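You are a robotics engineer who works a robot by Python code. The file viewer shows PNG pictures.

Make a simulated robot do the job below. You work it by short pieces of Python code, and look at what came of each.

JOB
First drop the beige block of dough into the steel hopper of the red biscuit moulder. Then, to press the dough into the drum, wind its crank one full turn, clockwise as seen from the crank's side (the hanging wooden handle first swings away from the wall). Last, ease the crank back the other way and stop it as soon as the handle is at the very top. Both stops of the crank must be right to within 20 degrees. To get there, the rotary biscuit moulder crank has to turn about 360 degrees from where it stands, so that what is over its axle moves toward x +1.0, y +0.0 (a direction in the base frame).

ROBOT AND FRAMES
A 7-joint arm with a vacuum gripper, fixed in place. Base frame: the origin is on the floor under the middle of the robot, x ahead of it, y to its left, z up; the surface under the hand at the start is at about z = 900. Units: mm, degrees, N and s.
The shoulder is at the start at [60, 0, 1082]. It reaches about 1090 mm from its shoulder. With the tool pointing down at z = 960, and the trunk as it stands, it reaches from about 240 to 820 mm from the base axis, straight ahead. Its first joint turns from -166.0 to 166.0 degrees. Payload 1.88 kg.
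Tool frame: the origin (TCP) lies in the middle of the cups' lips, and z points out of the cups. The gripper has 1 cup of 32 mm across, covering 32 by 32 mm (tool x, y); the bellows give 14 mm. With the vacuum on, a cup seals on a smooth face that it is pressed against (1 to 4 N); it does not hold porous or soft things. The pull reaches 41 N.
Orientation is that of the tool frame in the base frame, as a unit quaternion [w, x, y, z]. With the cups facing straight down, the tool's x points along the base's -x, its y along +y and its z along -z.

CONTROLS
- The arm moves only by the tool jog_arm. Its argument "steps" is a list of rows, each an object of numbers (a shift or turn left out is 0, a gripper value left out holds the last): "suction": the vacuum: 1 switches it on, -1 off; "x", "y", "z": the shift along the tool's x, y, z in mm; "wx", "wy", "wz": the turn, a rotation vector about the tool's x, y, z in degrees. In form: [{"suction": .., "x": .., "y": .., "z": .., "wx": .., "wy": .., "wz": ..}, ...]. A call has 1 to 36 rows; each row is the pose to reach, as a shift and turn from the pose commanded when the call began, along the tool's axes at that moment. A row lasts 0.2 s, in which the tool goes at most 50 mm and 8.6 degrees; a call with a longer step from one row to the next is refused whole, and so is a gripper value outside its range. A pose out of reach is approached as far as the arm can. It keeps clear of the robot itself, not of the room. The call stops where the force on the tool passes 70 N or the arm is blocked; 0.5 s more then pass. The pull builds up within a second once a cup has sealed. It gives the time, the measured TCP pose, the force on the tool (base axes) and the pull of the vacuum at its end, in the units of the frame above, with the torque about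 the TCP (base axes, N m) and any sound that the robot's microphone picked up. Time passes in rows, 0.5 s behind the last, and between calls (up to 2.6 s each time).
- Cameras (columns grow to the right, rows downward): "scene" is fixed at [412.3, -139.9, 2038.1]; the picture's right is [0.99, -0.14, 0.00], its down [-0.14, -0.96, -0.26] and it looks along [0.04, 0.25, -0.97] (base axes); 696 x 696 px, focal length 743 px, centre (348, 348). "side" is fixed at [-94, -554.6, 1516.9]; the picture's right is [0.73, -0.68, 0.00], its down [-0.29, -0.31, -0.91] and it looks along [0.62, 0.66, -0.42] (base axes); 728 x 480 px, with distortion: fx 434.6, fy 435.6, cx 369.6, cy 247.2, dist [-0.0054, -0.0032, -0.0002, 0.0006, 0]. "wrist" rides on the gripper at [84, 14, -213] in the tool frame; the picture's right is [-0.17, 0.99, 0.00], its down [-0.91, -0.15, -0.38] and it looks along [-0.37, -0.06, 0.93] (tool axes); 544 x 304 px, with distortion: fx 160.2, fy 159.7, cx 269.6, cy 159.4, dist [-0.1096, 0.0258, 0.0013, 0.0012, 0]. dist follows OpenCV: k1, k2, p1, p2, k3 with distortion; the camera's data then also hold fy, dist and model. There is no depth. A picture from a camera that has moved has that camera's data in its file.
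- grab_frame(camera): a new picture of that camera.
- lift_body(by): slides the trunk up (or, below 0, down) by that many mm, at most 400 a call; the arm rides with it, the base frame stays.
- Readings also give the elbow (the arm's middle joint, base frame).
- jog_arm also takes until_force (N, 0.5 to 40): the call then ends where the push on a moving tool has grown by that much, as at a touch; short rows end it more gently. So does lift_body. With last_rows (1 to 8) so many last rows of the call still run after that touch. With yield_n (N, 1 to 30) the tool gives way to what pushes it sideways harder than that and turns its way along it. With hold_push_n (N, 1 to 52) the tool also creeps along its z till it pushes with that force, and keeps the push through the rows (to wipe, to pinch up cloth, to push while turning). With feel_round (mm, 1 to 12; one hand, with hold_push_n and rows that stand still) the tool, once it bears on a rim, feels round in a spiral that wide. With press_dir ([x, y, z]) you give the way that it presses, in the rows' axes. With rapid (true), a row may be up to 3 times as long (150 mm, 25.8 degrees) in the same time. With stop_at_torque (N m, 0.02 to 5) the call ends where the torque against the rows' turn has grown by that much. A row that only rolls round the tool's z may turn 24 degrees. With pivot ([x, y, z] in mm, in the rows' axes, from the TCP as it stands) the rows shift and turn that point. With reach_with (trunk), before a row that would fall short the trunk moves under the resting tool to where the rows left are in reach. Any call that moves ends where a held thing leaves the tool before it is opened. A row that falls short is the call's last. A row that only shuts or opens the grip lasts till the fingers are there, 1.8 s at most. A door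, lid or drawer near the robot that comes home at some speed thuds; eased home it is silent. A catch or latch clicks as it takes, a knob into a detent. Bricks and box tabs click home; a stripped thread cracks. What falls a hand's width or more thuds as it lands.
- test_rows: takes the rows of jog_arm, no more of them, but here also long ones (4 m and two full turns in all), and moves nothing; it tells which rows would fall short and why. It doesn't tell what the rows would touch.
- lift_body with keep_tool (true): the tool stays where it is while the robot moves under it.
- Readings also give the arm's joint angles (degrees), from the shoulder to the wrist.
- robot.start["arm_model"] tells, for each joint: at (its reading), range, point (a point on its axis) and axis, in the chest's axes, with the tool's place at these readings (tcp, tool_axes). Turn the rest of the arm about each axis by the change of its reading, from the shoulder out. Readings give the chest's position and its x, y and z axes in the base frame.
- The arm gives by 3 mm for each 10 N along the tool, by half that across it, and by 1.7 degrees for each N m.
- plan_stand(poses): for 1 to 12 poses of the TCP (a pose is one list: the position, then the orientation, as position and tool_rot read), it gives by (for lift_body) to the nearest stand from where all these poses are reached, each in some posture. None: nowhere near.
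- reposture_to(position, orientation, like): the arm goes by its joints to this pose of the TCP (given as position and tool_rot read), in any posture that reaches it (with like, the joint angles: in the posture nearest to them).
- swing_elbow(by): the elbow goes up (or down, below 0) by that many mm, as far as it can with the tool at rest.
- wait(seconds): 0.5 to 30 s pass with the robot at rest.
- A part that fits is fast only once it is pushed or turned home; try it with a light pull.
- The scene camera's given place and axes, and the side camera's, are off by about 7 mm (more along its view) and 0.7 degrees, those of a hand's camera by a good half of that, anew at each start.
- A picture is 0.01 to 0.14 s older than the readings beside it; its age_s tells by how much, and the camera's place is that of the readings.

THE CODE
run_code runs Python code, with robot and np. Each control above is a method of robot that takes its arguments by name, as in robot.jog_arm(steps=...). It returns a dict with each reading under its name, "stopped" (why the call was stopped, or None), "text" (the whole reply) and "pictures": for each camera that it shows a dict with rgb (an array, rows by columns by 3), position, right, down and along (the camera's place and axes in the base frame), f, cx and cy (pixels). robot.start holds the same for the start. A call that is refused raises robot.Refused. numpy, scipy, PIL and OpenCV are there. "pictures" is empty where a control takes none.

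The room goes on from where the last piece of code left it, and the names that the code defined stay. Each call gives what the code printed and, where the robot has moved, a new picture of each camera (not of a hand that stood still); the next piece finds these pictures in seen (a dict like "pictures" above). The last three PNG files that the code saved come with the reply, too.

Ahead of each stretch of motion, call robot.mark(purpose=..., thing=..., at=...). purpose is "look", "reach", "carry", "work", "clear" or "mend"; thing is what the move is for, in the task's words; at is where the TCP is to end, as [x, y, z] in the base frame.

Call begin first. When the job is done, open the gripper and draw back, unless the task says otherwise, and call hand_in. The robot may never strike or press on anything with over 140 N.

Request:
begin()

```text
The code runs in /workdir/runs/start0.
t: 0.0
position: [391.4, -6.9, 1353.3]
tool_rot: [-0.001, 0.0, 1.0, 0.001]
wrist_force: [0.6, -0.2, -0.1]
wrist_torque: [-0.07, -0.02, 0.02]
pull: 0.0
joint angles: [1.3, -2.2, -9.6, 80.0, -58.4, 145.8, -59.7]
elbow: [50.5, 0.2, 1481.1]
trunk travel left (down, up): [-525.0, 65.0]
chest position: [-0.5, 0.2, 1081.7]
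chest axes: [[1.0, 0.0, 0.0], [0.0, 1.0, -0.0003], [0.0, 0.0003, 1.0]]
at 0 s; pictures: scene, wrist, side
```

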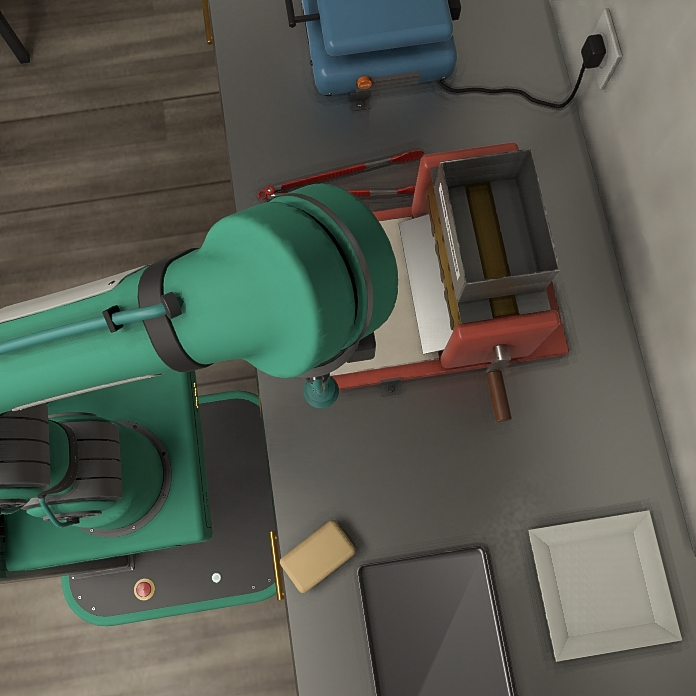

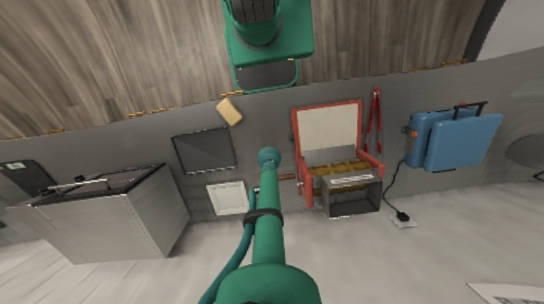

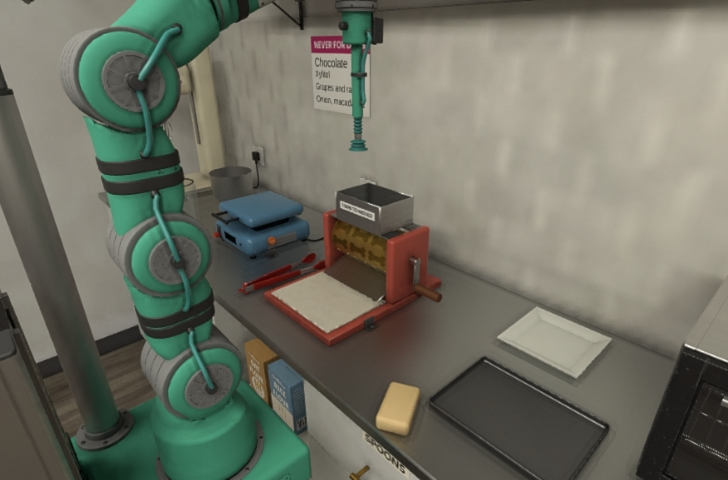

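```python
from PIL import Image
import cv2
s=robot.start
for k,v in s.items():
    if k not in('pictures',): print(k,v)
for k,p in s['pictures'].items():
    print(k,{a:(b if a!='rgb' else b.shape) for a,b in p.items()})
def crop(p,box,sc,name):
    im=Image.fromarray(p['rgb'] if isinstance(p,dict) else p).crop(box)
    im=im.resize((int(im.width*sc),int(im.height*sc)),Image.BICUBIC); im.save(name)
P=s['pictures']
crop(P['scene'],(380,120,620,440),3.5,'a.png')
crop(P['side'],(250,160,470,360),5,'b.png')
crop(P['wrist'],(200,70,420,240),5,'c.png')
```

```text
stopped None
text t: 0.0
position: [391.4, -6.9, 1353.3]
tool_rot: [-0.001, 0.0, 1.0, 0.001]
wrist_force: [0.6, -0.2, -0.1]
wrist_torque: [-0.07, -0.02, 0.02]
pull: 0.0
joint angles: [1.3, -2.2, -9.6, 80.0, -58.4, 145.8, -59.7]
elbow: [50.5, 0.2, 1481.1]
trunk travel left (down, up): [-525.0, 65.0]
chest position: [-0.5, 0.2, 1081.7]
chest axes: [[1.0, 0.0, 0.0], [0.0, 1.0, -0.0003], [0.0, 0.0003, 1.0]]
t 0.0
position [391.4, -6.9, 1353.3]
tool_rot [-0.001, 0.0, 1.0, 0.001]
wrist_force [0.6, -0.2, -0.1]
wrist_torque [-0.07, -0.02, 0.02]
pull 0.0
joint angles [1.3, -2.2, -9.6, 80.0, -58.4, 145.8, -59.7]
elbow [50.5, 0.2, 1481.1]
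trunk travel left (down, up) [-525.0, 65.0]
chest position [-0.5, 0.2, 1081.7]
chest axes [[1.0, 0.0, 0.0], [0.0, 1.0, -0.0003], [0.0, 0.0003, 1.0]]
arm_model {'at': [1.27, -2.25, -9.57, 80.05, -58.39, 145.84, -59.67], 'range': [[-164.0, 164.0], [-84.0, 118.0], [-26.0, 95.0], [2.0, 147.0], [-164.0, 164.0], [-164.0, 164.0], [-172.0, 172.0]], 'point': [[60.0, -0.3, -172.4], [60.0, -0.4, 0.6], [52.2, -0.3, 198.7], [50.3, -0.3, 400.9], [149.3, -2.5, 483.0], [390.7, -7.9, 579.4], [390.8, -7.8, 509.4]], 'axis': [[0.0, 0.0003, -1.0], [0.0222, 0.9998, 0.0003], [0.0222, 0.9998, 0.0003], [0.0222, 0.9998, 0.0003], [0.9284, -0.0207, 0.3709], [0.7479, 0.4375, -0.4992], [0.0007, 0.001, -1.0]], 'slides': [False, False, False, False, False, False, False], 'tcp': [391.0, -7.6, 273.4], 'tool_axes': [[-1.0, 0.0004, -0.0007], [0.0005, 1.0, 0.001], [0.0007, 0.001, -1.0]]}
scene {'position': array([ 412.3, -139.9, 2038.1]), 'right': array([ 0.9895, -0.1444,  0.    ]), 'down': array([-0.1395, -0.9561, -0.2576]), 'along': array([ 0.0372,  0.2549, -0.9662]), 'f': 743.4, 'cx': 348.0, 'cy': 348.0, 'age_s': 0.096, 'rgb': (696, 696, 3)}
wrist {'position': array([ 308.3,    7.2, 1568. ]), 'right': array([ 1.654e-01,  9.862e-01, -6.000e-04]), 'down': array([ 0.9139, -0.1531,  0.3758]), 'along': array([ 0.3705, -0.0626, -0.9267]), 'f': 160.2, 'cx': 269.6, 'cy': 159.4, 'fy': 159.7, 'dist': array([-0.1096,  0.0258,  0.0013,  0.0012,  0.    ]), 'model': 'radial', 'age_s': 0.05, 'rgb': (304, 544, 3)}
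side {'position': array([ -94. , -554.6, 1516.9]), 'right': array([ 0.7304, -0.683 ,  0.    ]), 'down': array([-0.2884, -0.3084, -0.9065]), 'along': array([ 0.6191,  0.6621, -0.4223]), 'f': 434.6, 'cx': 369.6, 'cy': 247.2, 'fy': 435.6, 'dist': array([-0.0054, -0.0032, -0.0002,  0.0006,  0.    ]), 'model': 'radial', 'age_s': 0.073, 'rgb': (480, 728, 3)}
at 0 s; pictures: a.png, b.png, c.png
```

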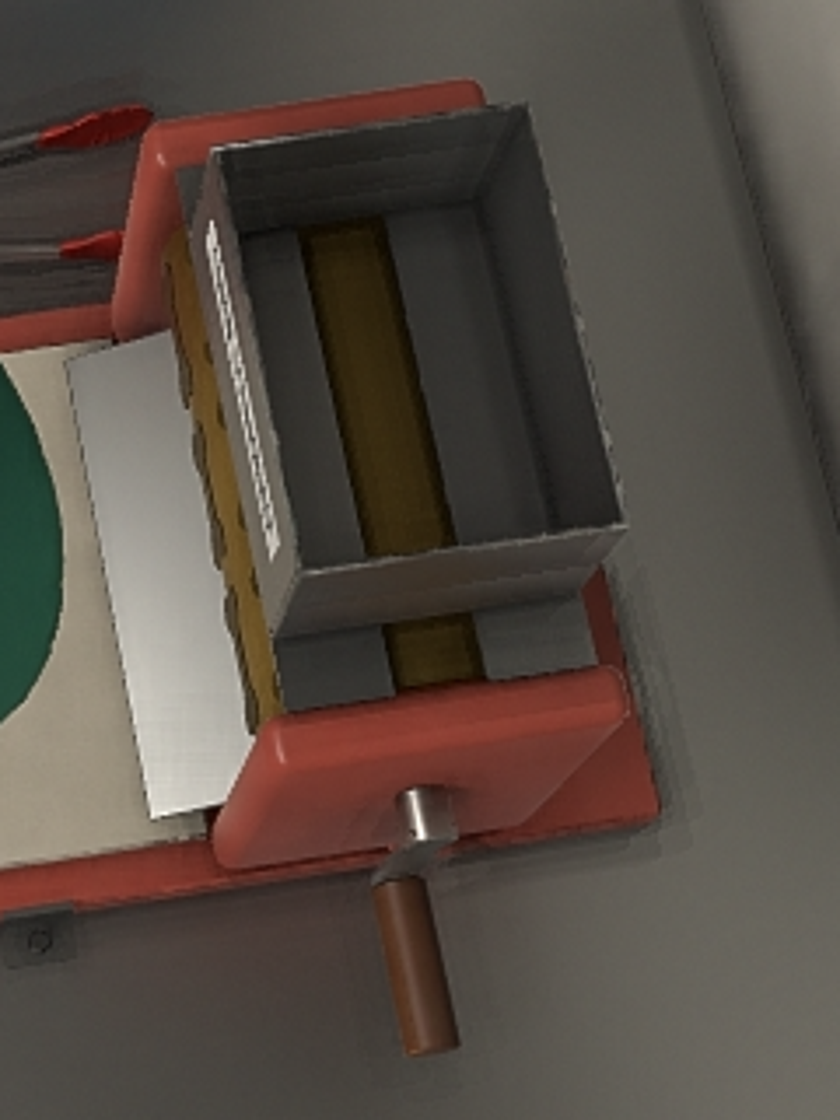

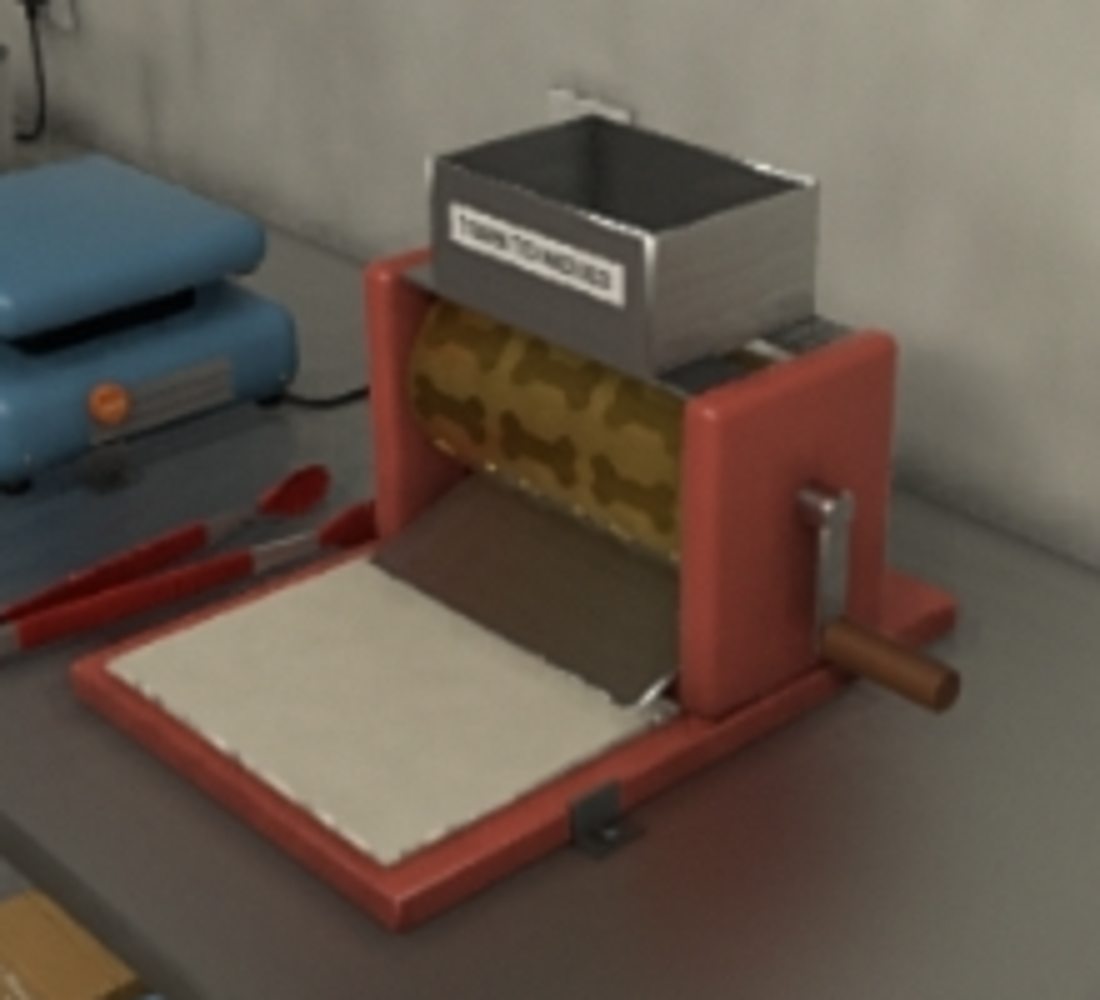

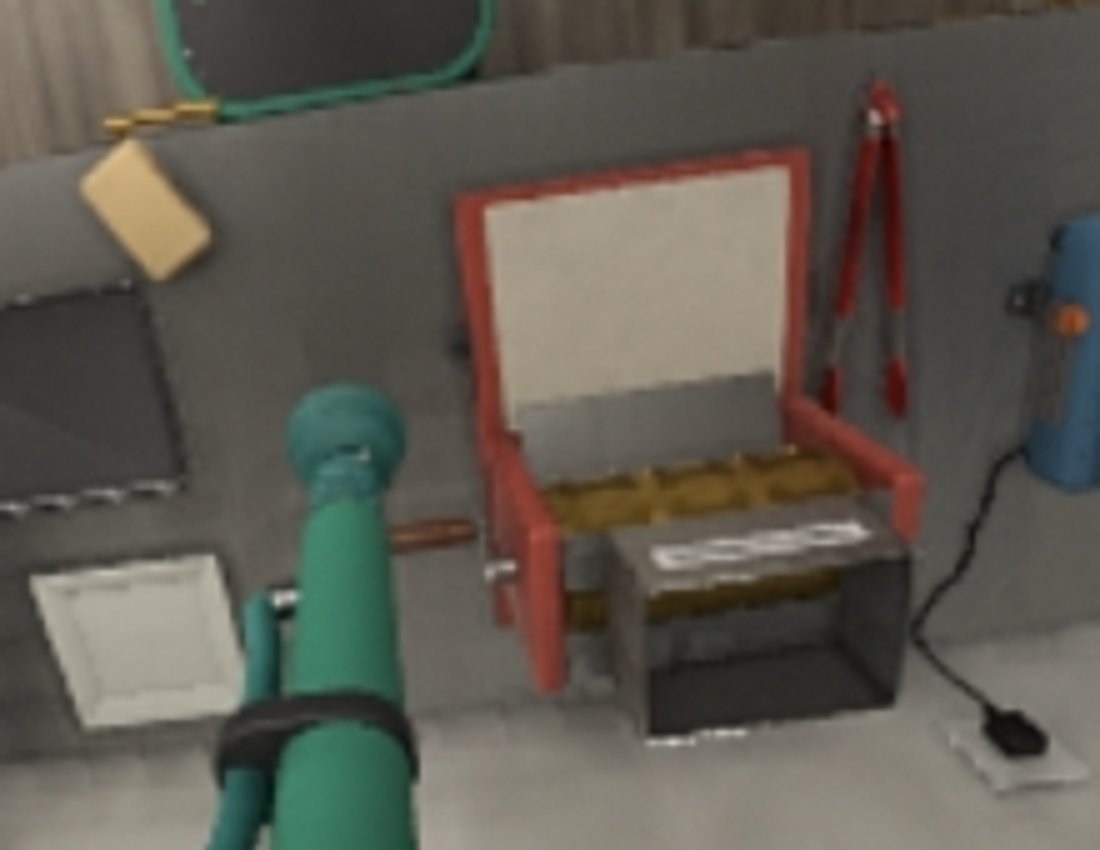

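```python
from PIL import ImageDraw
def cropg(p,box,sc,name,step=10,pts=None,gain=1.0):
    a=p['rgb'] if isinstance(p,dict) else p
    a=np.clip(a.astype(float)*gain,0,255).astype(np.uint8)
    im=Image.fromarray(a).crop(box)
    im=im.resize((int(im.width*sc),int(im.height*sc)),Image.BICUBIC)
    d=ImageDraw.Draw(im)
    if step:
      for x in range((box[0]//step+1)*step,box[2],step):
        X=(x-box[0]+0.5)*sc; d.line([(X,0),(X,8)],fill='yellow'); d.text((X+2,8),str(x),fill='yellow')
      for y in range((box[1]//step+1)*step,box[3],step):
        Y=(y-box[1]+0.5)*sc; d.line([(0,Y),(8,Y)],fill='yellow'); d.text((10,Y-4),str(y),fill='yellow')
    if pts is not None:
        for (u,v) in pts:
            X=(u-box[0]+0.5)*sc;Y=(v-box[1]+0.5)*sc
            d.ellipse([X-2,Y-2,X+2,Y+2],fill='cyan')
    im.save(name)
cropg(P['scene'],(460,330,540,430),10,'a.png',gain=1.4)
cropg(P['side'],(390,240,460,320),12,'b.png',gain=1.4)
cropg(P['scene'],(270,510,370,605),10,'c.png')
```

```text
at 0 s; pictures: a.png, b.png, c.png
```

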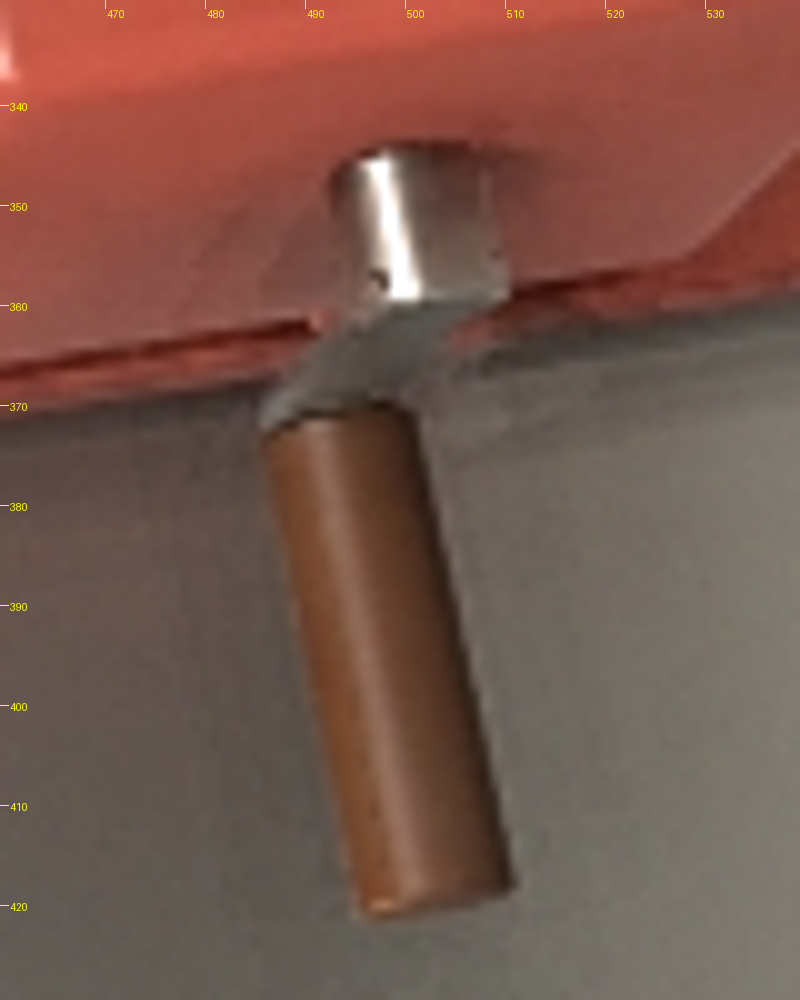

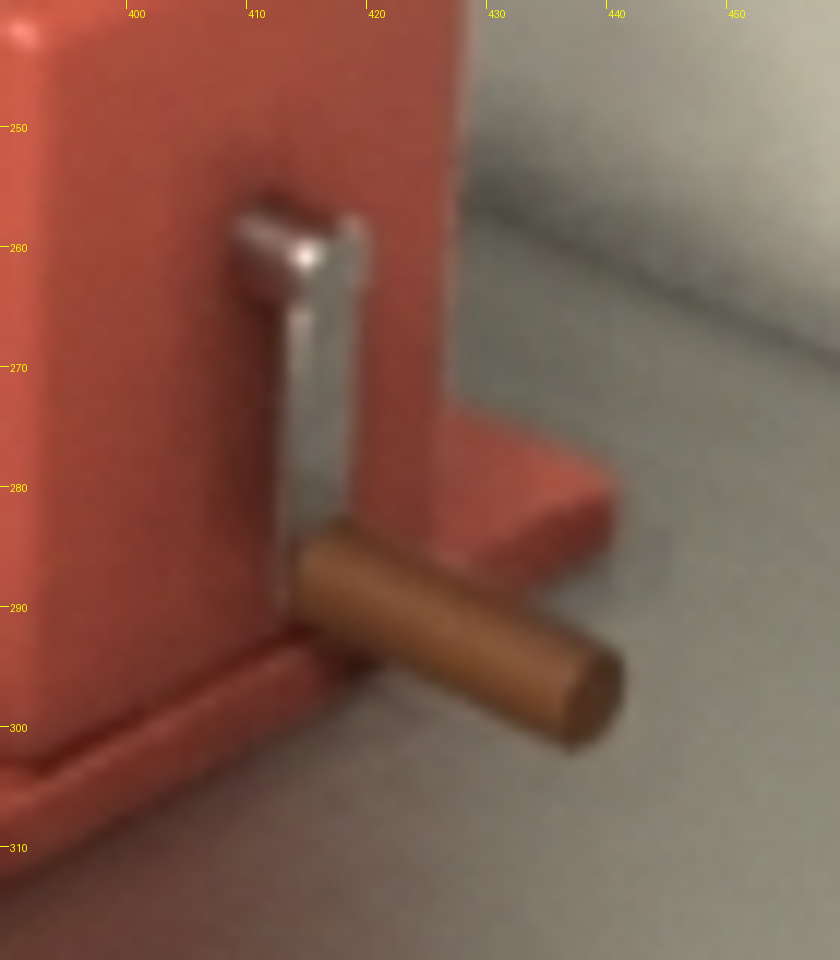

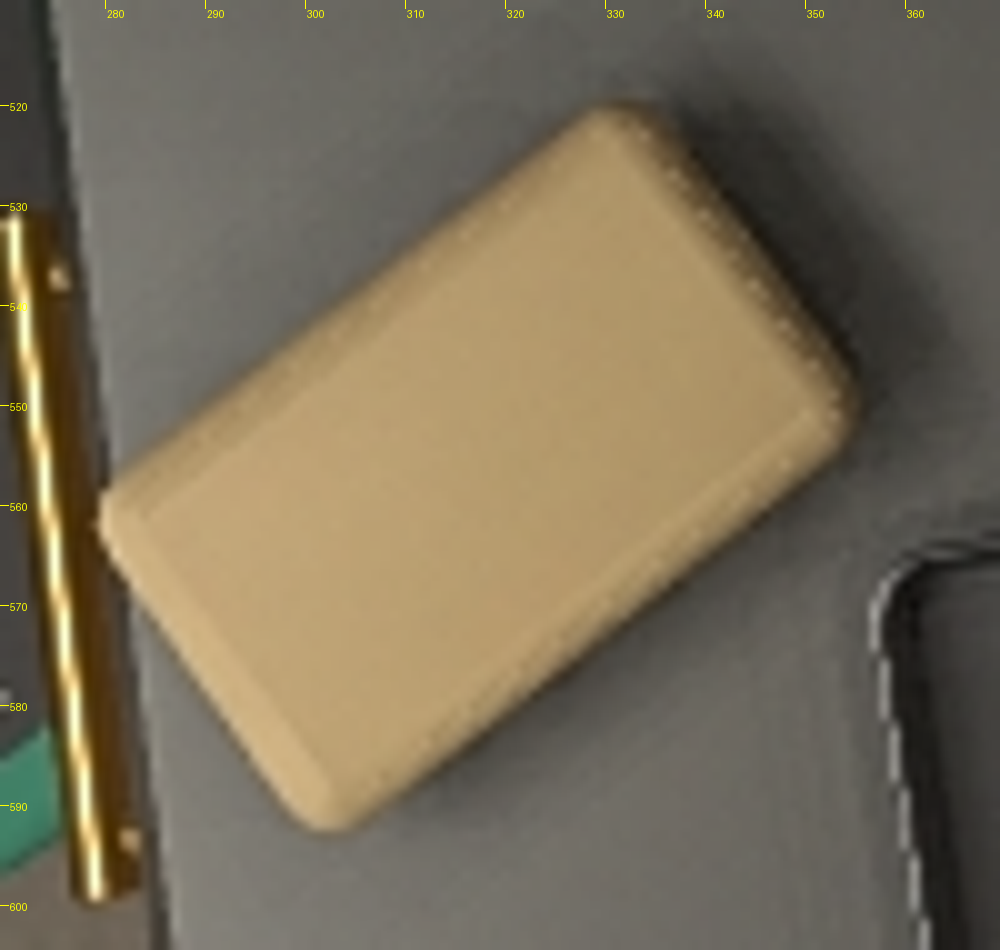

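```python
cropg(P['side'],(360,370,440,445),12,'a.png')
cropg(P['side'],(310,0,410,165),6,'b.png')
cropg(P['scene'],(280,330,390,420),9,'c.png',gain=1.3)
```

```text
at 0 s; pictures: a.png, b.png, c.png
```

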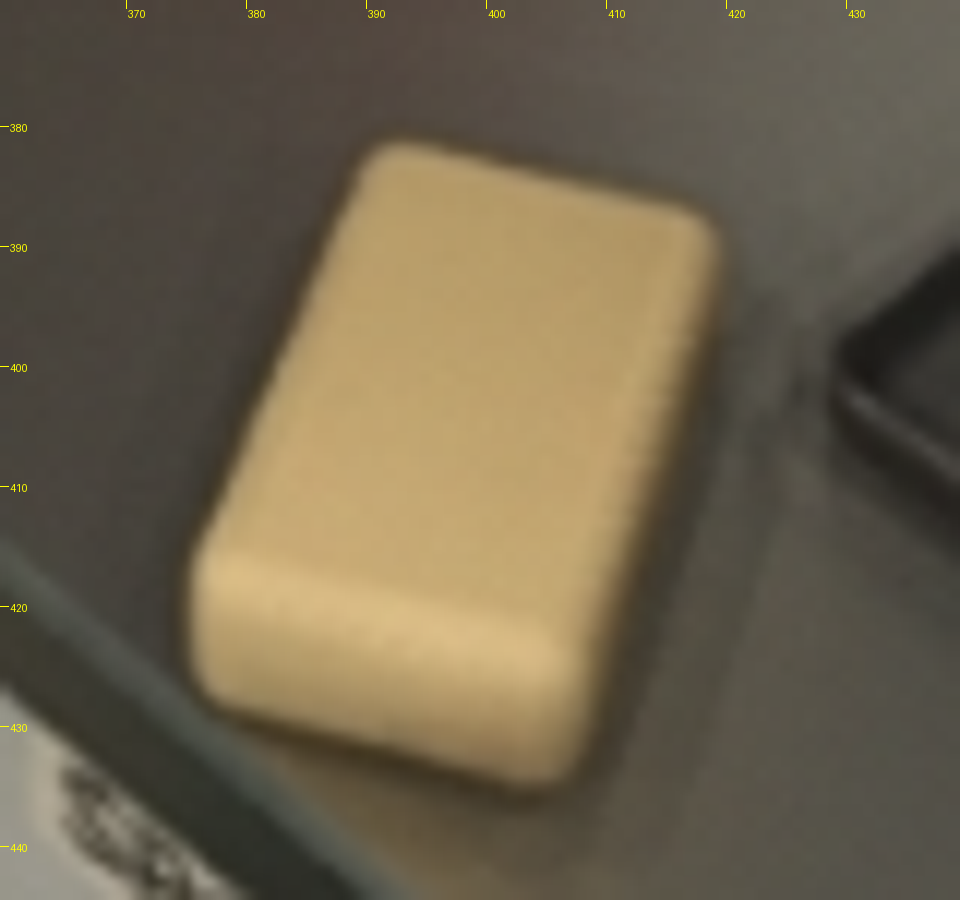

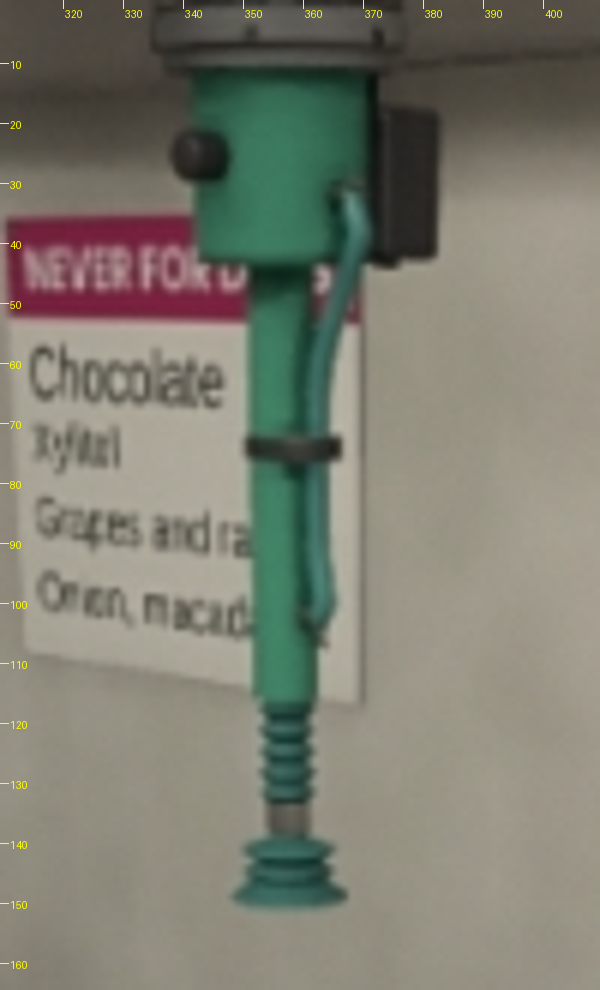

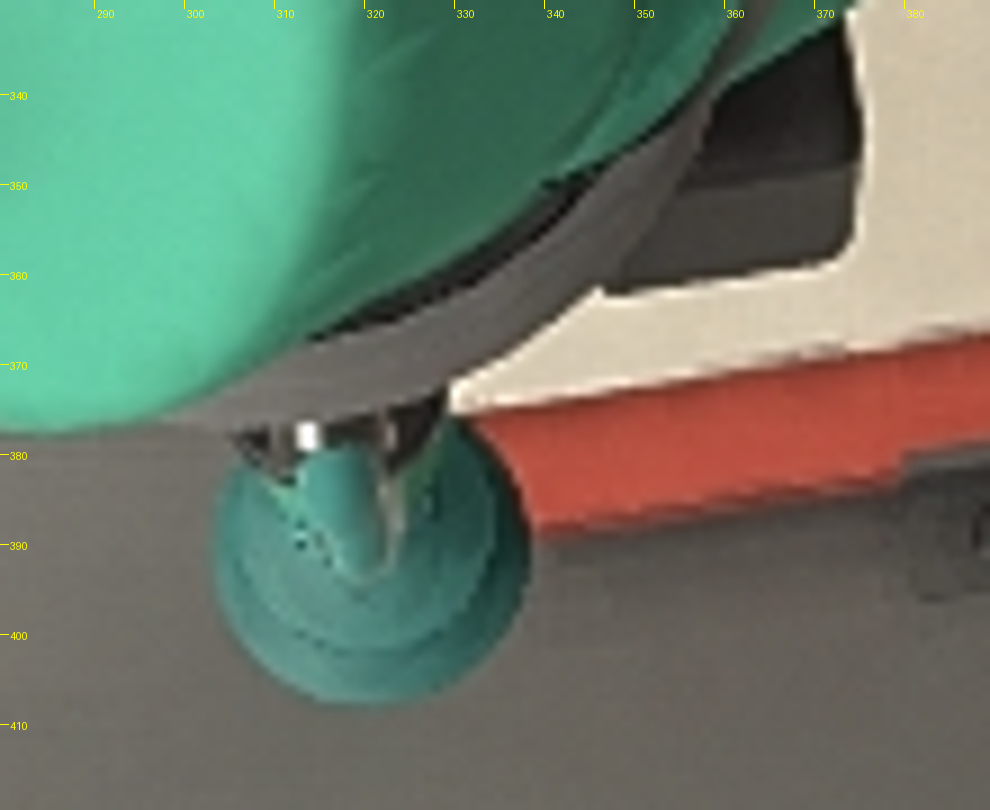

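```python
from scipy.spatial.transform import Rotation as Rot
from scipy.optimize import least_squares
np.set_printoptions(precision=1,suppress=True,linewidth=150)
def camR(p): return np.array([p['right'],p['down'],p['along']],float)
def Kd(p): return np.array([[p['f'],0,p['cx']],[0,p.get('fy',p['f']),p['cy']],[0,0,1.]]),np.array(p.get('dist',np.zeros(5)),float)
def proj(p,X):
    X=np.atleast_2d(np.array(X,float)); K,d=Kd(p)
    Xc=(X-p['position'])@camR(p).T
    return cv2.projectPoints(Xc.reshape(-1,1,3),np.zeros(3),np.zeros(3),K,d)[0].reshape(-1,2)
def ray(p,uv):
    K,d=Kd(p)
    n=cv2.undistortPointsIter(np.array(uv,float).reshape(1,1,2),K,d,None,None,(3,100,1e-9)).ravel()
    v=camR(p).T@np.array([n[0],n[1],1]); return np.array(p['position'],float),v/np.linalg.norm(v)
def onz(p,uv,z):
    o,v=ray(p,uv); return o+v*(z-o[2])/v[2]
def tri(*obs):
    A=np.zeros((3,3));b=np.zeros(3)
    for p,uv in obs:
        o,v=ray(p,uv);M=np.eye(3)-np.outer(v,v);A+=M;b+=M@o
    X=np.linalg.solve(A,b)
    return X,[ (proj(p,X)[0]-uv) for p,uv in obs]
sc,sd,wr=P['scene'],P['side'],P['wrist']
print('tcp',proj(sc,s['position']),proj(sd,s['position']),proj(wr,s['position']))
def a2(u,v): return (380+u/3.5-.5,120+v/3.5-.5)
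def b2(u,v): return (250+u/5-.5,160+v/5-.5)
def c2(u,v): return (200+u/5-.5,70+v/5-.5)
pts={'cup':((320.7,390.3),(357.7,148.5)),
'htip':((503.2,419.7),(438.8,297.7)),
'hroot':((493.5,372),(416.5,287.5)),
'axle':((502.3,361),(417.3,261.7)),
'hopA':(a2(213,150),b2(433,160)),
'hopB':(a2(527,103),b2(592,115)),
'hopC':(a2(626,526),b2(818,182)),
'hopD':(a2(300,572),b2(650,237)),
'dough':((317,556.5),(397.5,402.5)),
'basecorner':(a2(660,812),b2(955,600)),
}
for k,(u,v) in pts.items(): print(k,*tri((sc,u),(sd,v)))
for uv in [(278.5,560),(331,518),(356,551),(302,594)]: print(onz(sc,uv,925))
```

```text
tcp [[305.3 403.8]] [[358.  151.7]] [[269.6 157.6]]
cup [ 405.4    5.6 1354.1] [array([-2.4, -1.7]), array([1.6, 0.3])]
htip [666.3   6.1 945.6] [array([0.1, 0.1]), array([-0.1,  0. ])]
hroot [666.7  80.  943.2] [array([0.1, 0. ]), array([-0.,  0.])]
axle [ 663.9   78.8 1019.8] [array([-0.2, -0.2]), array([0.2, 0. ])]
hopA [ 602.4  322.3 1161. ] [array([0.4, 0.3]), array([-0.3, -0. ])]
hopB [ 722.1  325.2 1160.7] [array([-0., -0.]), array([0., 0.])]
hopC [ 721.9  153.4 1162.3] [array([0.1, 0. ]), array([-0.1,  0. ])]
hopD [ 602.7  154.2 1161.2] [array([-0.5, -0.4]), array([0.3, 0.1])]
dough [ 363.6 -145.5  913.3] [array([-1.5, -1.4]), array([1.6, 0.2])]
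basecorner [797.5 102.3 907.9] [array([0.2, 0.2]), array([-0.2,  0. ])]
[ 310.5 -144.5  925. ]
[393.5 -96.9 925. ]
[ 422.8 -148.2  925. ]
[ 338.  -195.5  925. ]
at 0 s; pictures: none, as the robot has not moved
```

```python
cropg(P['wrist'],(280,85,395,225),8,'a.png',gain=1.3)
cropg(P['wrist'],(165,85,290,225),8,'b.png',gain=1.3)
cropg(P['side'],(420,295,628,480),5,'c.png',gain=1.3,step=20)
```

```text
at 0 s; pictures: a.png, b.png, c.png
```

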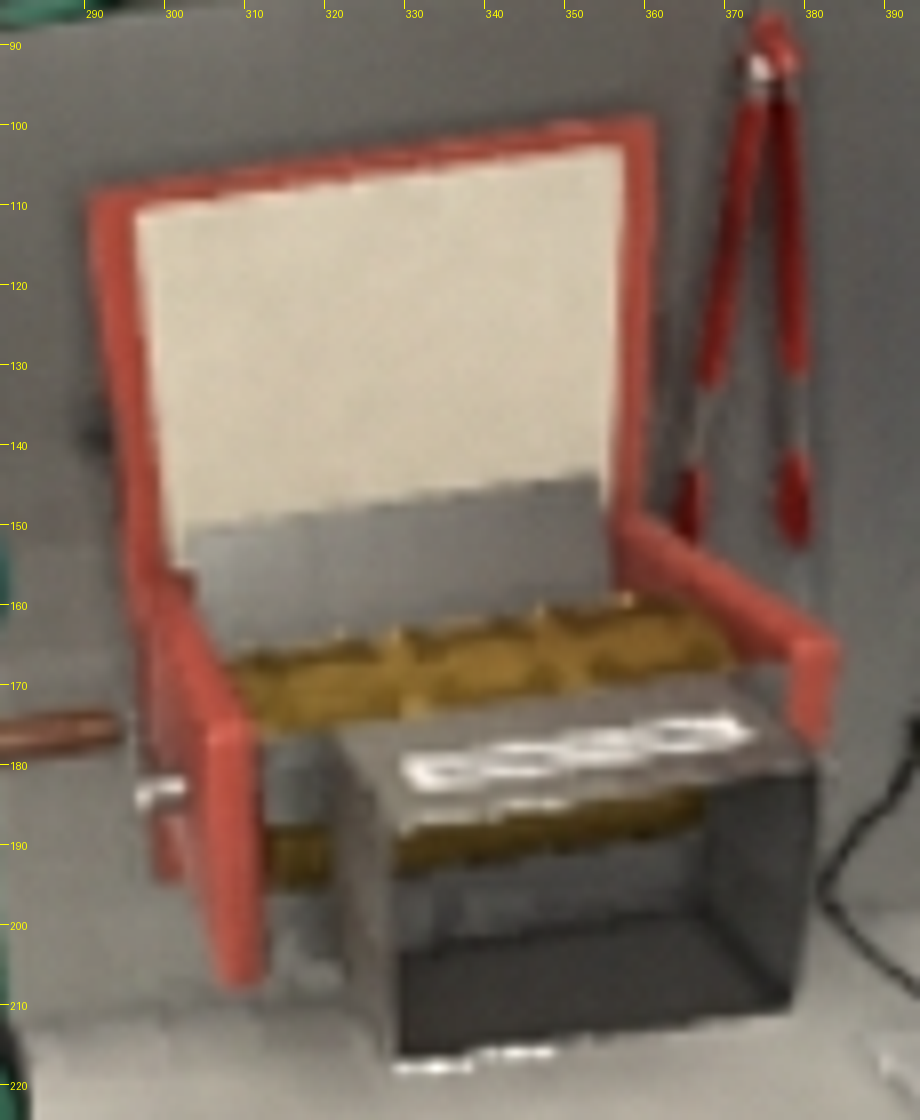

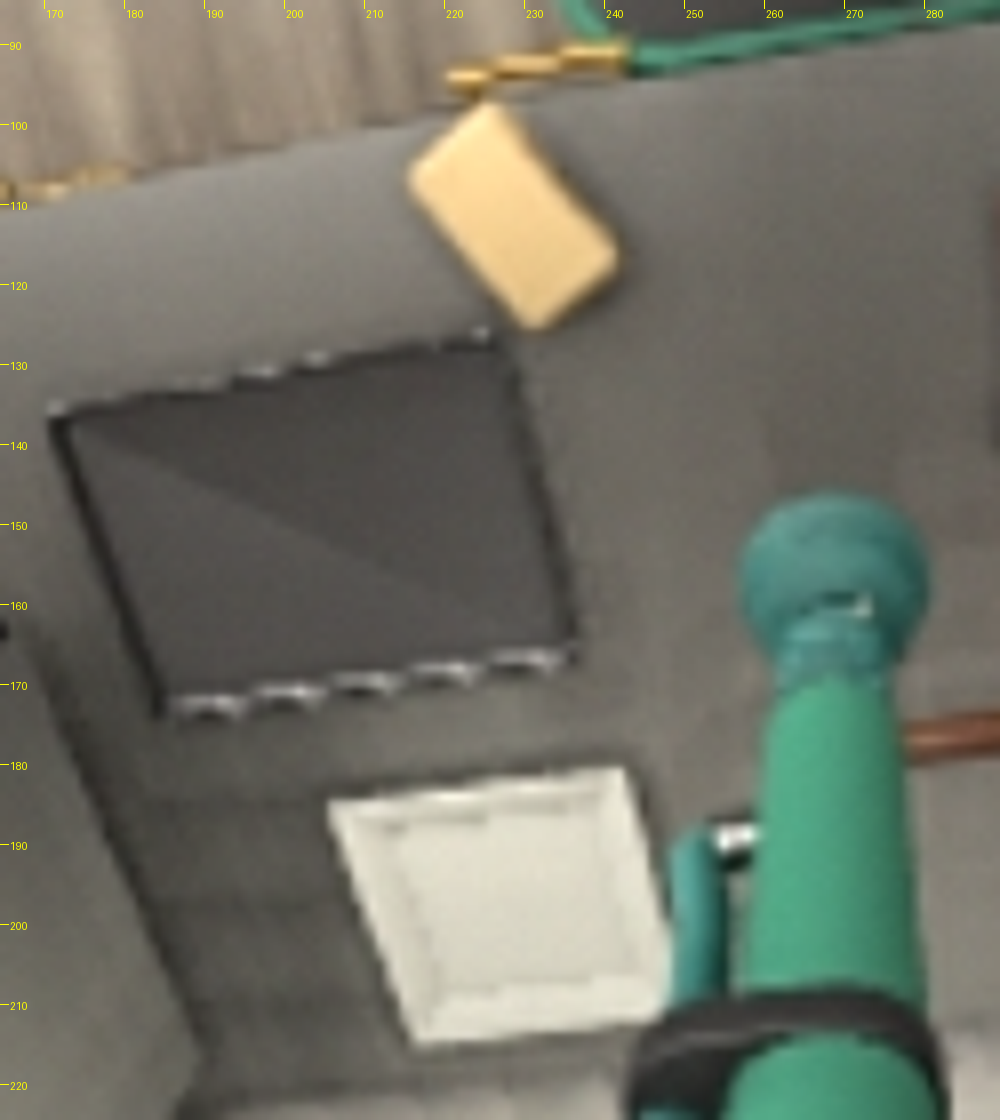

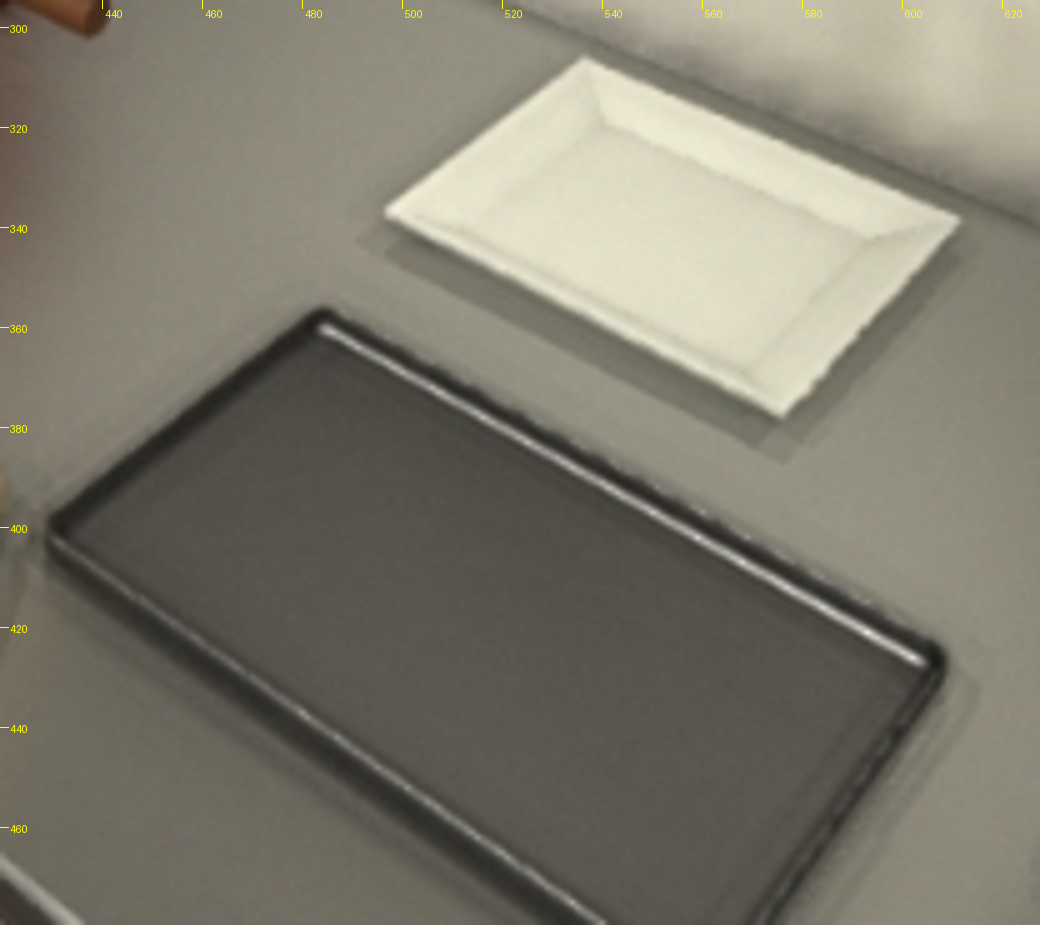

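```python
cropg(P['scene'],(500,490,696,680),5,'a.png',gain=1.2,step=20)
cropg(P['scene'],(410,135,580,370),5,'b.png',gain=1.3,step=20)
cropg(P['side'],(255,170,450,350),6,'c.png',gain=1.3,step=20)
```

```text
at 0 s; pictures: a.png, b.png, c.png
```

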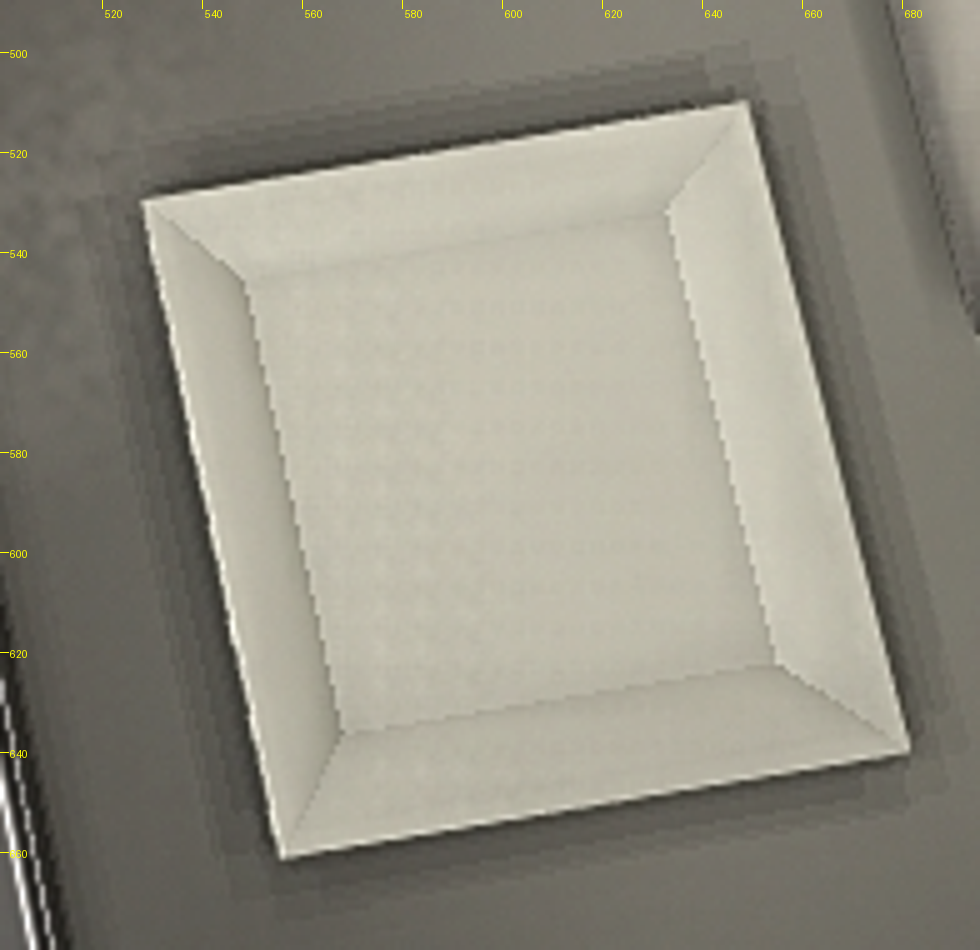

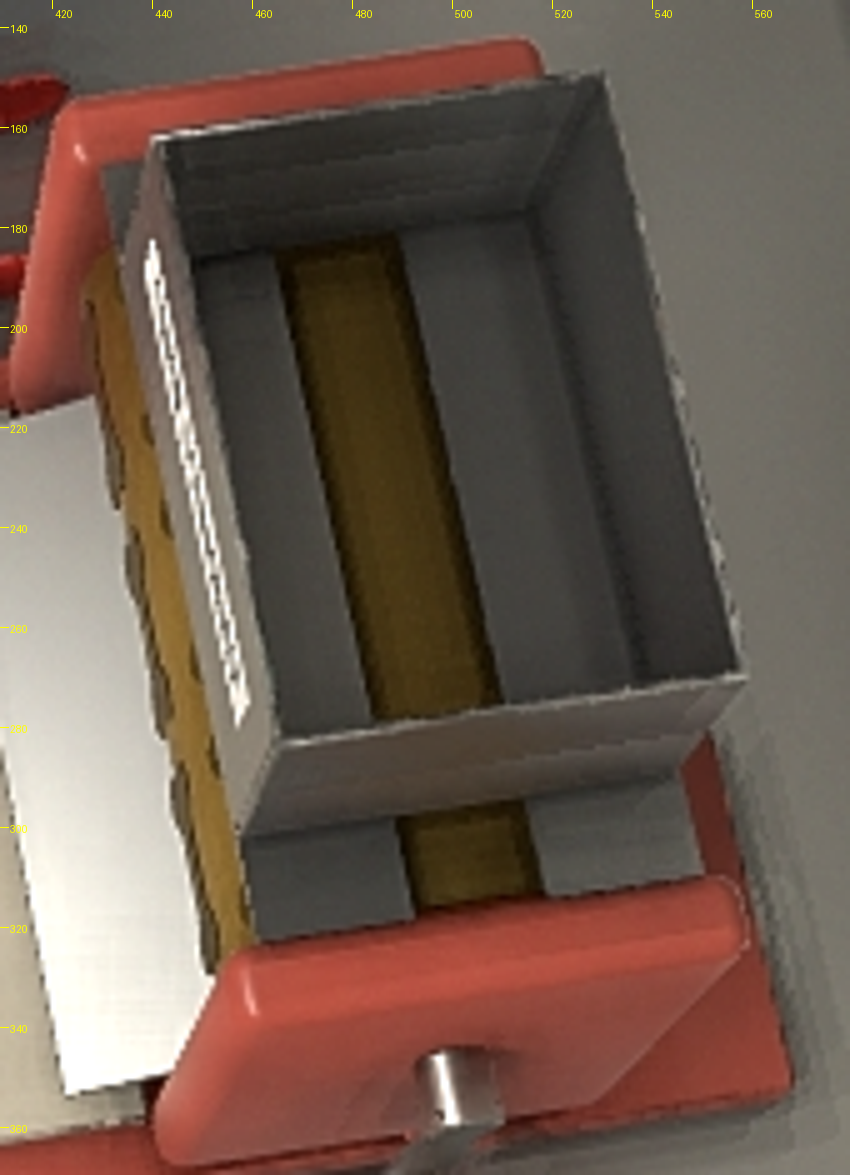

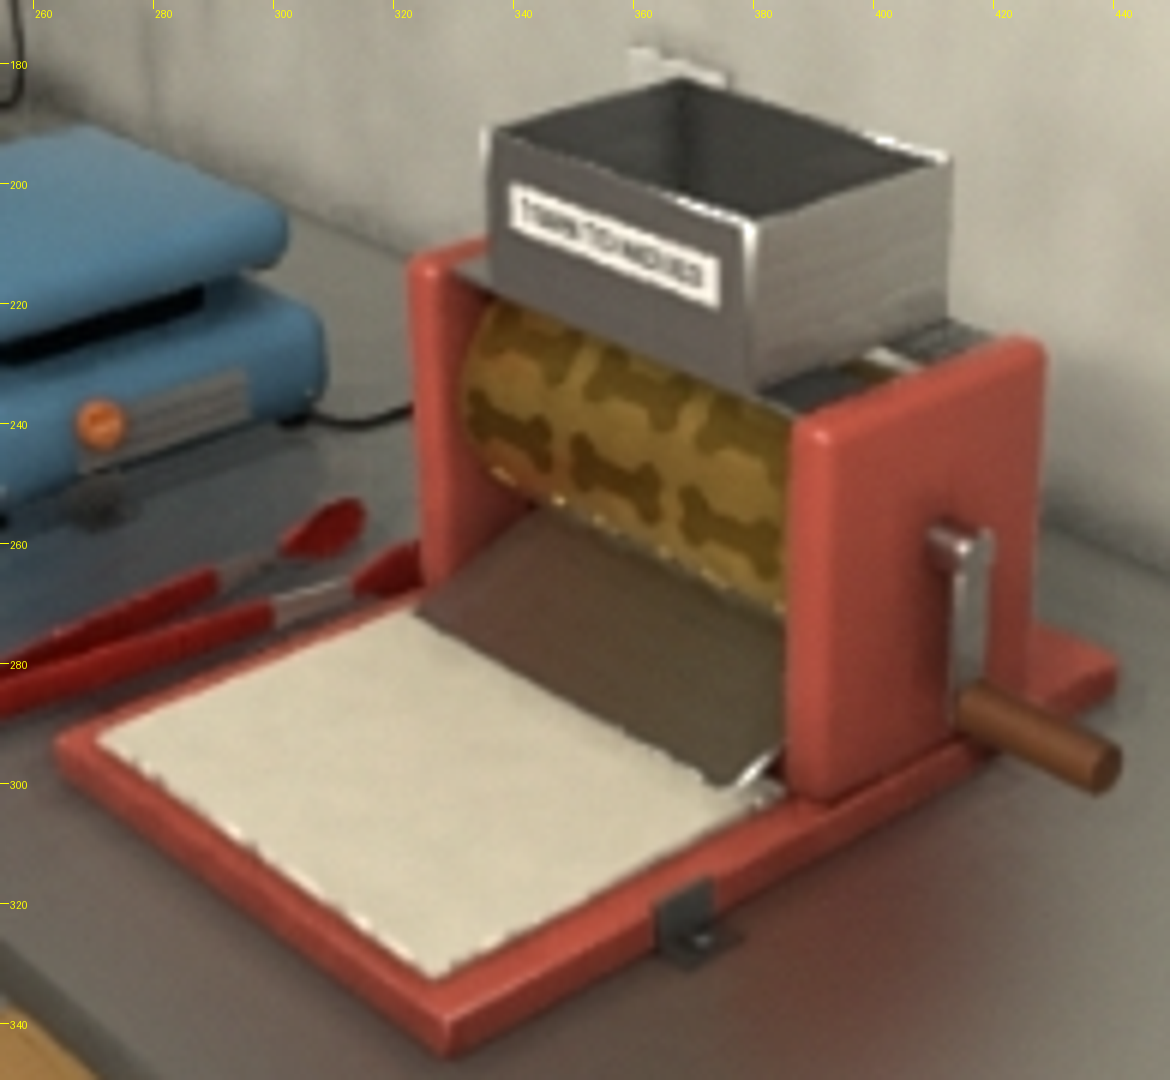

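```python
def Z(box,sc_): return lambda u,v:(box[0]+u/sc_-.5,box[1]+v/sc_-.5)
wa=Z((280,85),8);wb=Z((165,85),8);sdc=Z((420,295),5);sca=Z((500,490),5);scb=Z((410,135),5);sdd=Z((255,170),6)
def q2R(q): return Rot.from_quat([q[1],q[2],q[3],q[0]]).as_matrix()
def R2q(R):
    q=Rot.from_matrix(R).as_quat(); return [float(q[3]),float(q[0]),float(q[1]),float(q[2])]
views={'sc':('scene',sc),'sd':('side',sd),'w0':('wrist',wr)}
obs={
'hopA':{'sc':scb(152,138),'sd':sdd(487,130),'w0':wa(820,760)},
'hopB':{'sc':scb(604,72),'sd':sdd(682,77),'w0':wa(795,1012)},
'hopC':{'sc':scb(746,680),'sd':sdd(951,158),'w0':wa(393,1070)},
'hopD':{'sc':scb(277,742),'sd':sdd(752,226),'w0':wa(395,828)},
'hopDlow':{'sc':scb(241,836),'sd':sdd(750,392),'w0':wa(333,735)},
'pl1':{'sc':sca(142,201),'sd':sdc(383,211),'w0':wb(624,767)},
'pl2':{'sc':sca(748,100),'sd':sdc(585,56)},
'pl3':{'sc':sca(911,752),'sd':sdc(963,219),'w0':wb(415,1048)},
'pl4':{'sc':sca(281,860),'sd':sdc(783,417),'w0':wb(327,802)},
'belt1':{'sd':sdd(436,980),'w0':wa(135,212)},
'belt2':{'sd':sdd(95,738),'w0':wa(622,147)},
'chute1':{'sc':scb(66,1095),'sd':sdd(728,790),'w0':wa(185,530)},
'chute2':{'sc':a2(66,362),'sd':sdd(412,612),'w0':wa(598,472)},
'htip':{'sc':(503.2,419.7),'sd':(438.8,297.7)},
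'hroot':{'sc':(493.5,372),'sd':(416.5,287.5),'w0':wa(122,730)},
'axle':{'sc':(502.3,361),'sd':(417.3,261.7),'w0':wa(137,797)},
'dough':{'sc':(317,556.8),'sd':(397.3,402.0),'w0':wb(513,215)},
'knob':{'sc':(364,83),'sd':sdd(99,423),'w0':c2(1070,320)},
}
known=[('sc',s['position'],(320.7,390.3)),('sd',s['position'],(357.7,148.7)),('w0',s['position'],wb(835,582))]
def corr(kind,p,c):
    # c: 6 params (shift in camera axes mm, rotation in camera axes deg)
    R=camR(p); U,_,Vt=np.linalg.svd(R); R=U@Vt
    q=dict(p); q['position']=np.array(p['position'])+R.T@c[:3]
    R2=Rot.from_rotvec(np.radians(c[3:])).as_matrix()@R
    q['right'],q['down'],q['along']=R2
    return q
kinds=['scene','side','wrist']
def BA(extra=None,verbose=True):
    names=list(obs)
    X0=[tri(*[(views[v][1],uv) for v,uv in obs[n].items()])[0] for n in names]
    def res(x):
        C={k:x[6*i:6*i+6] for i,k in enumerate(kinds)}
        V={v:corr(k,p,C[k]) for v,(k,p) in views.items()}
        X=dict(zip(names,x[18:].reshape(-1,3)))
        r=[]
        for n in names:
            for v,uv in obs[n].items(): r+=list((proj(V[v],X[n])[0]-uv)/0.6)
        for v,Xk,uv in known: r+=list((proj(V[v],Xk)[0]-uv)/0.6)
        for k in kinds:
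            f=0.55 if k=='wrist' else 1
            r+=list(C[k]/(np.array([6,6,9,.7,.7,.7])*f))
        for grp in (['hopA','hopB','hopC','hopD'],['pl1','pl2','pl3','pl4'],['belt1','belt2'],['chute1','chute2']):
            z=np.array([X[g][2] for g in grp]); r+=list((z-z.mean())/0.7)
        if extra: r+=extra(X)
        return np.array(r)
    sol=least_squares(res,np.r_[np.zeros(18),np.ravel(X0)],loss='soft_l1')
    x=sol.x; C={k:x[6*i:6*i+6] for i,k in enumerate(kinds)}
    X=dict(zip(names,x[18:].reshape(-1,3)))
    cov=np.linalg.inv(sol.jac.T@sol.jac); sg=np.sqrt(np.diag(cov))[18:].reshape(-1,3)
    V={v:corr(k,p,C[k]) for v,(k,p) in views.items()}
    if verbose:
        print('cost',sol.cost); print(C)
        for n,g in zip(names,sg): print(n,X[n],'+-',g,[ (v,(proj(V[v],X[n])[0]-uv).round(1).tolist()) for v,uv in obs[n].items()])
        for v,Xk,uv in known: print('known',v,proj(V[v],Xk)[0]-uv)
    return C,X,V
C,X,V=BA()
```

```text
cost 13.009407950105686
{'scene': array([-8.1,  5.6,  0.8,  0.6,  0.4, -1.1]), 'side': array([-0.3,  2.4, -6.2,  0.3, -0. , -0.3]), 'wrist': array([ 0.4,  0.9, 11.1, -0.2, -0.1,  0.4])}
hopA [ 586.1  302.5 1162.6] +- [3.5 4.2 3.6] [('sc', [0.2, 0.3]), ('sd', [-0.2, 0.0]), ('w0', [1.2, -0.1])]
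hopB [ 704.8  302.2 1162.6] +- [4.6 4.5 3.6] [('sc', [-0.1, -0.2]), ('sd', [0.4, -0.3]), ('w0', [-0.4, -0.2])]
hopC [ 702.5  133.2 1162.7] +- [4.1 2.9 3.6] [('sc', [-0.2, -0.4]), ('sd', [0.4, 0.3]), ('w0', [-0.8, 0.2])]
hopD [ 585.1  136.  1162.6] +- [2.9 2.5 3.5] [('sc', [0.2, -0.0]), ('sd', [-0.3, -0.2]), ('w0', [-0.4, -0.3])]
hopDlow [ 585.   134.9 1090.9] +- [3.1 2.7 4.2] [('sc', [-0.0, -0.1]), ('sd', [0.2, -0.0]), ('w0', [-0.1, -0.2])]
pl1 [ 649.5 -172.8  920.3] +- [4.3 3.  6.1] [('sc', [-0.1, 0.0]), ('sd', [0.1, -0.1]), ('w0', [0.2, 0.2])]
pl2 [ 830.3 -173.4  920.4] +- [6.1 3.5 6.2] [('sc', [0.1, 0.1]), ('sd', [-0.3, 0.2])]
pl3 [ 828.7 -354.   920.5] +- [6.4 4.7 6.2] [('sc', [0.1, 0.0]), ('sd', [-0.1, 0.2]), ('w0', [0.2, -0.3])]
pl4 [ 648.1 -353.4  920.2] +- [4.7 4.3 6.1] [('sc', [-0.3, -0.0]), ('sd', [0.3, -0.2]), ('w0', [0.1, 0.6])]
belt1 [383.1  98.8 921.2] +- [3.  3.3 5.8] [('sd', [-0.1, -0.0]), ('w0', [-0.1, 0.2])]
belt2 [383.8 340.6 921.2] +- [3.5 5.5 5.9] [('sd', [0.1, 0.0]), ('w0', [0.1, -0.1])]
chute1 [547.1 109.6 928.3] +- [3.6 3.2 6.1] [('sc', [0.1, 0.1]), ('sd', [-0.1, 0.2]), ('w0', [0.5, 0.1])]
chute2 [548.7 328.1 928.1] +- [4.1 5.3 6.2] [('sc', [0.1, 0.2]), ('sd', [-0.3, -0.3]), ('w0', [0.2, 0.2])]
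htip [641.2 -13.5 953.9] +- [4.1 2.6 5.8] [('sc', [0.1, 0.1]), ('sd', [-0.2, -0.0])]
hroot [643.   59.4 951. ] +- [4.2 2.9 6. ] [('sc', [0.1, -0.1]), ('sd', [-0.1, -0.1]), ('w0', [-0.4, -0.5])]
axle [ 641.6   58.8 1025.4] +- [3.8 2.6 5. ] [('sc', [-0.0, 0.0]), ('sd', [0.2, -0.0]), ('w0', [0.2, -0.2])]
dough [ 341.4 -160.4  928. ] +- [2.8 2.9 5.5] [('sc', [-0.2, -0.3]), ('sd', [0.2, 0.1]), ('w0', [-0.4, 0.3])]
knob [534.1 575.4 949.2] +- [5.1 8.6 7.2] [('sc', [-0.1, -0.0]), ('sd', [0.2, 0.1]), ('w0', [0.1, 0.1])]
known sc [-0.   0.2]
known sd [-0.2  0.1]
known w0 [0.2 0.1]
at 0 s; pictures: none, as the robot has not moved
```

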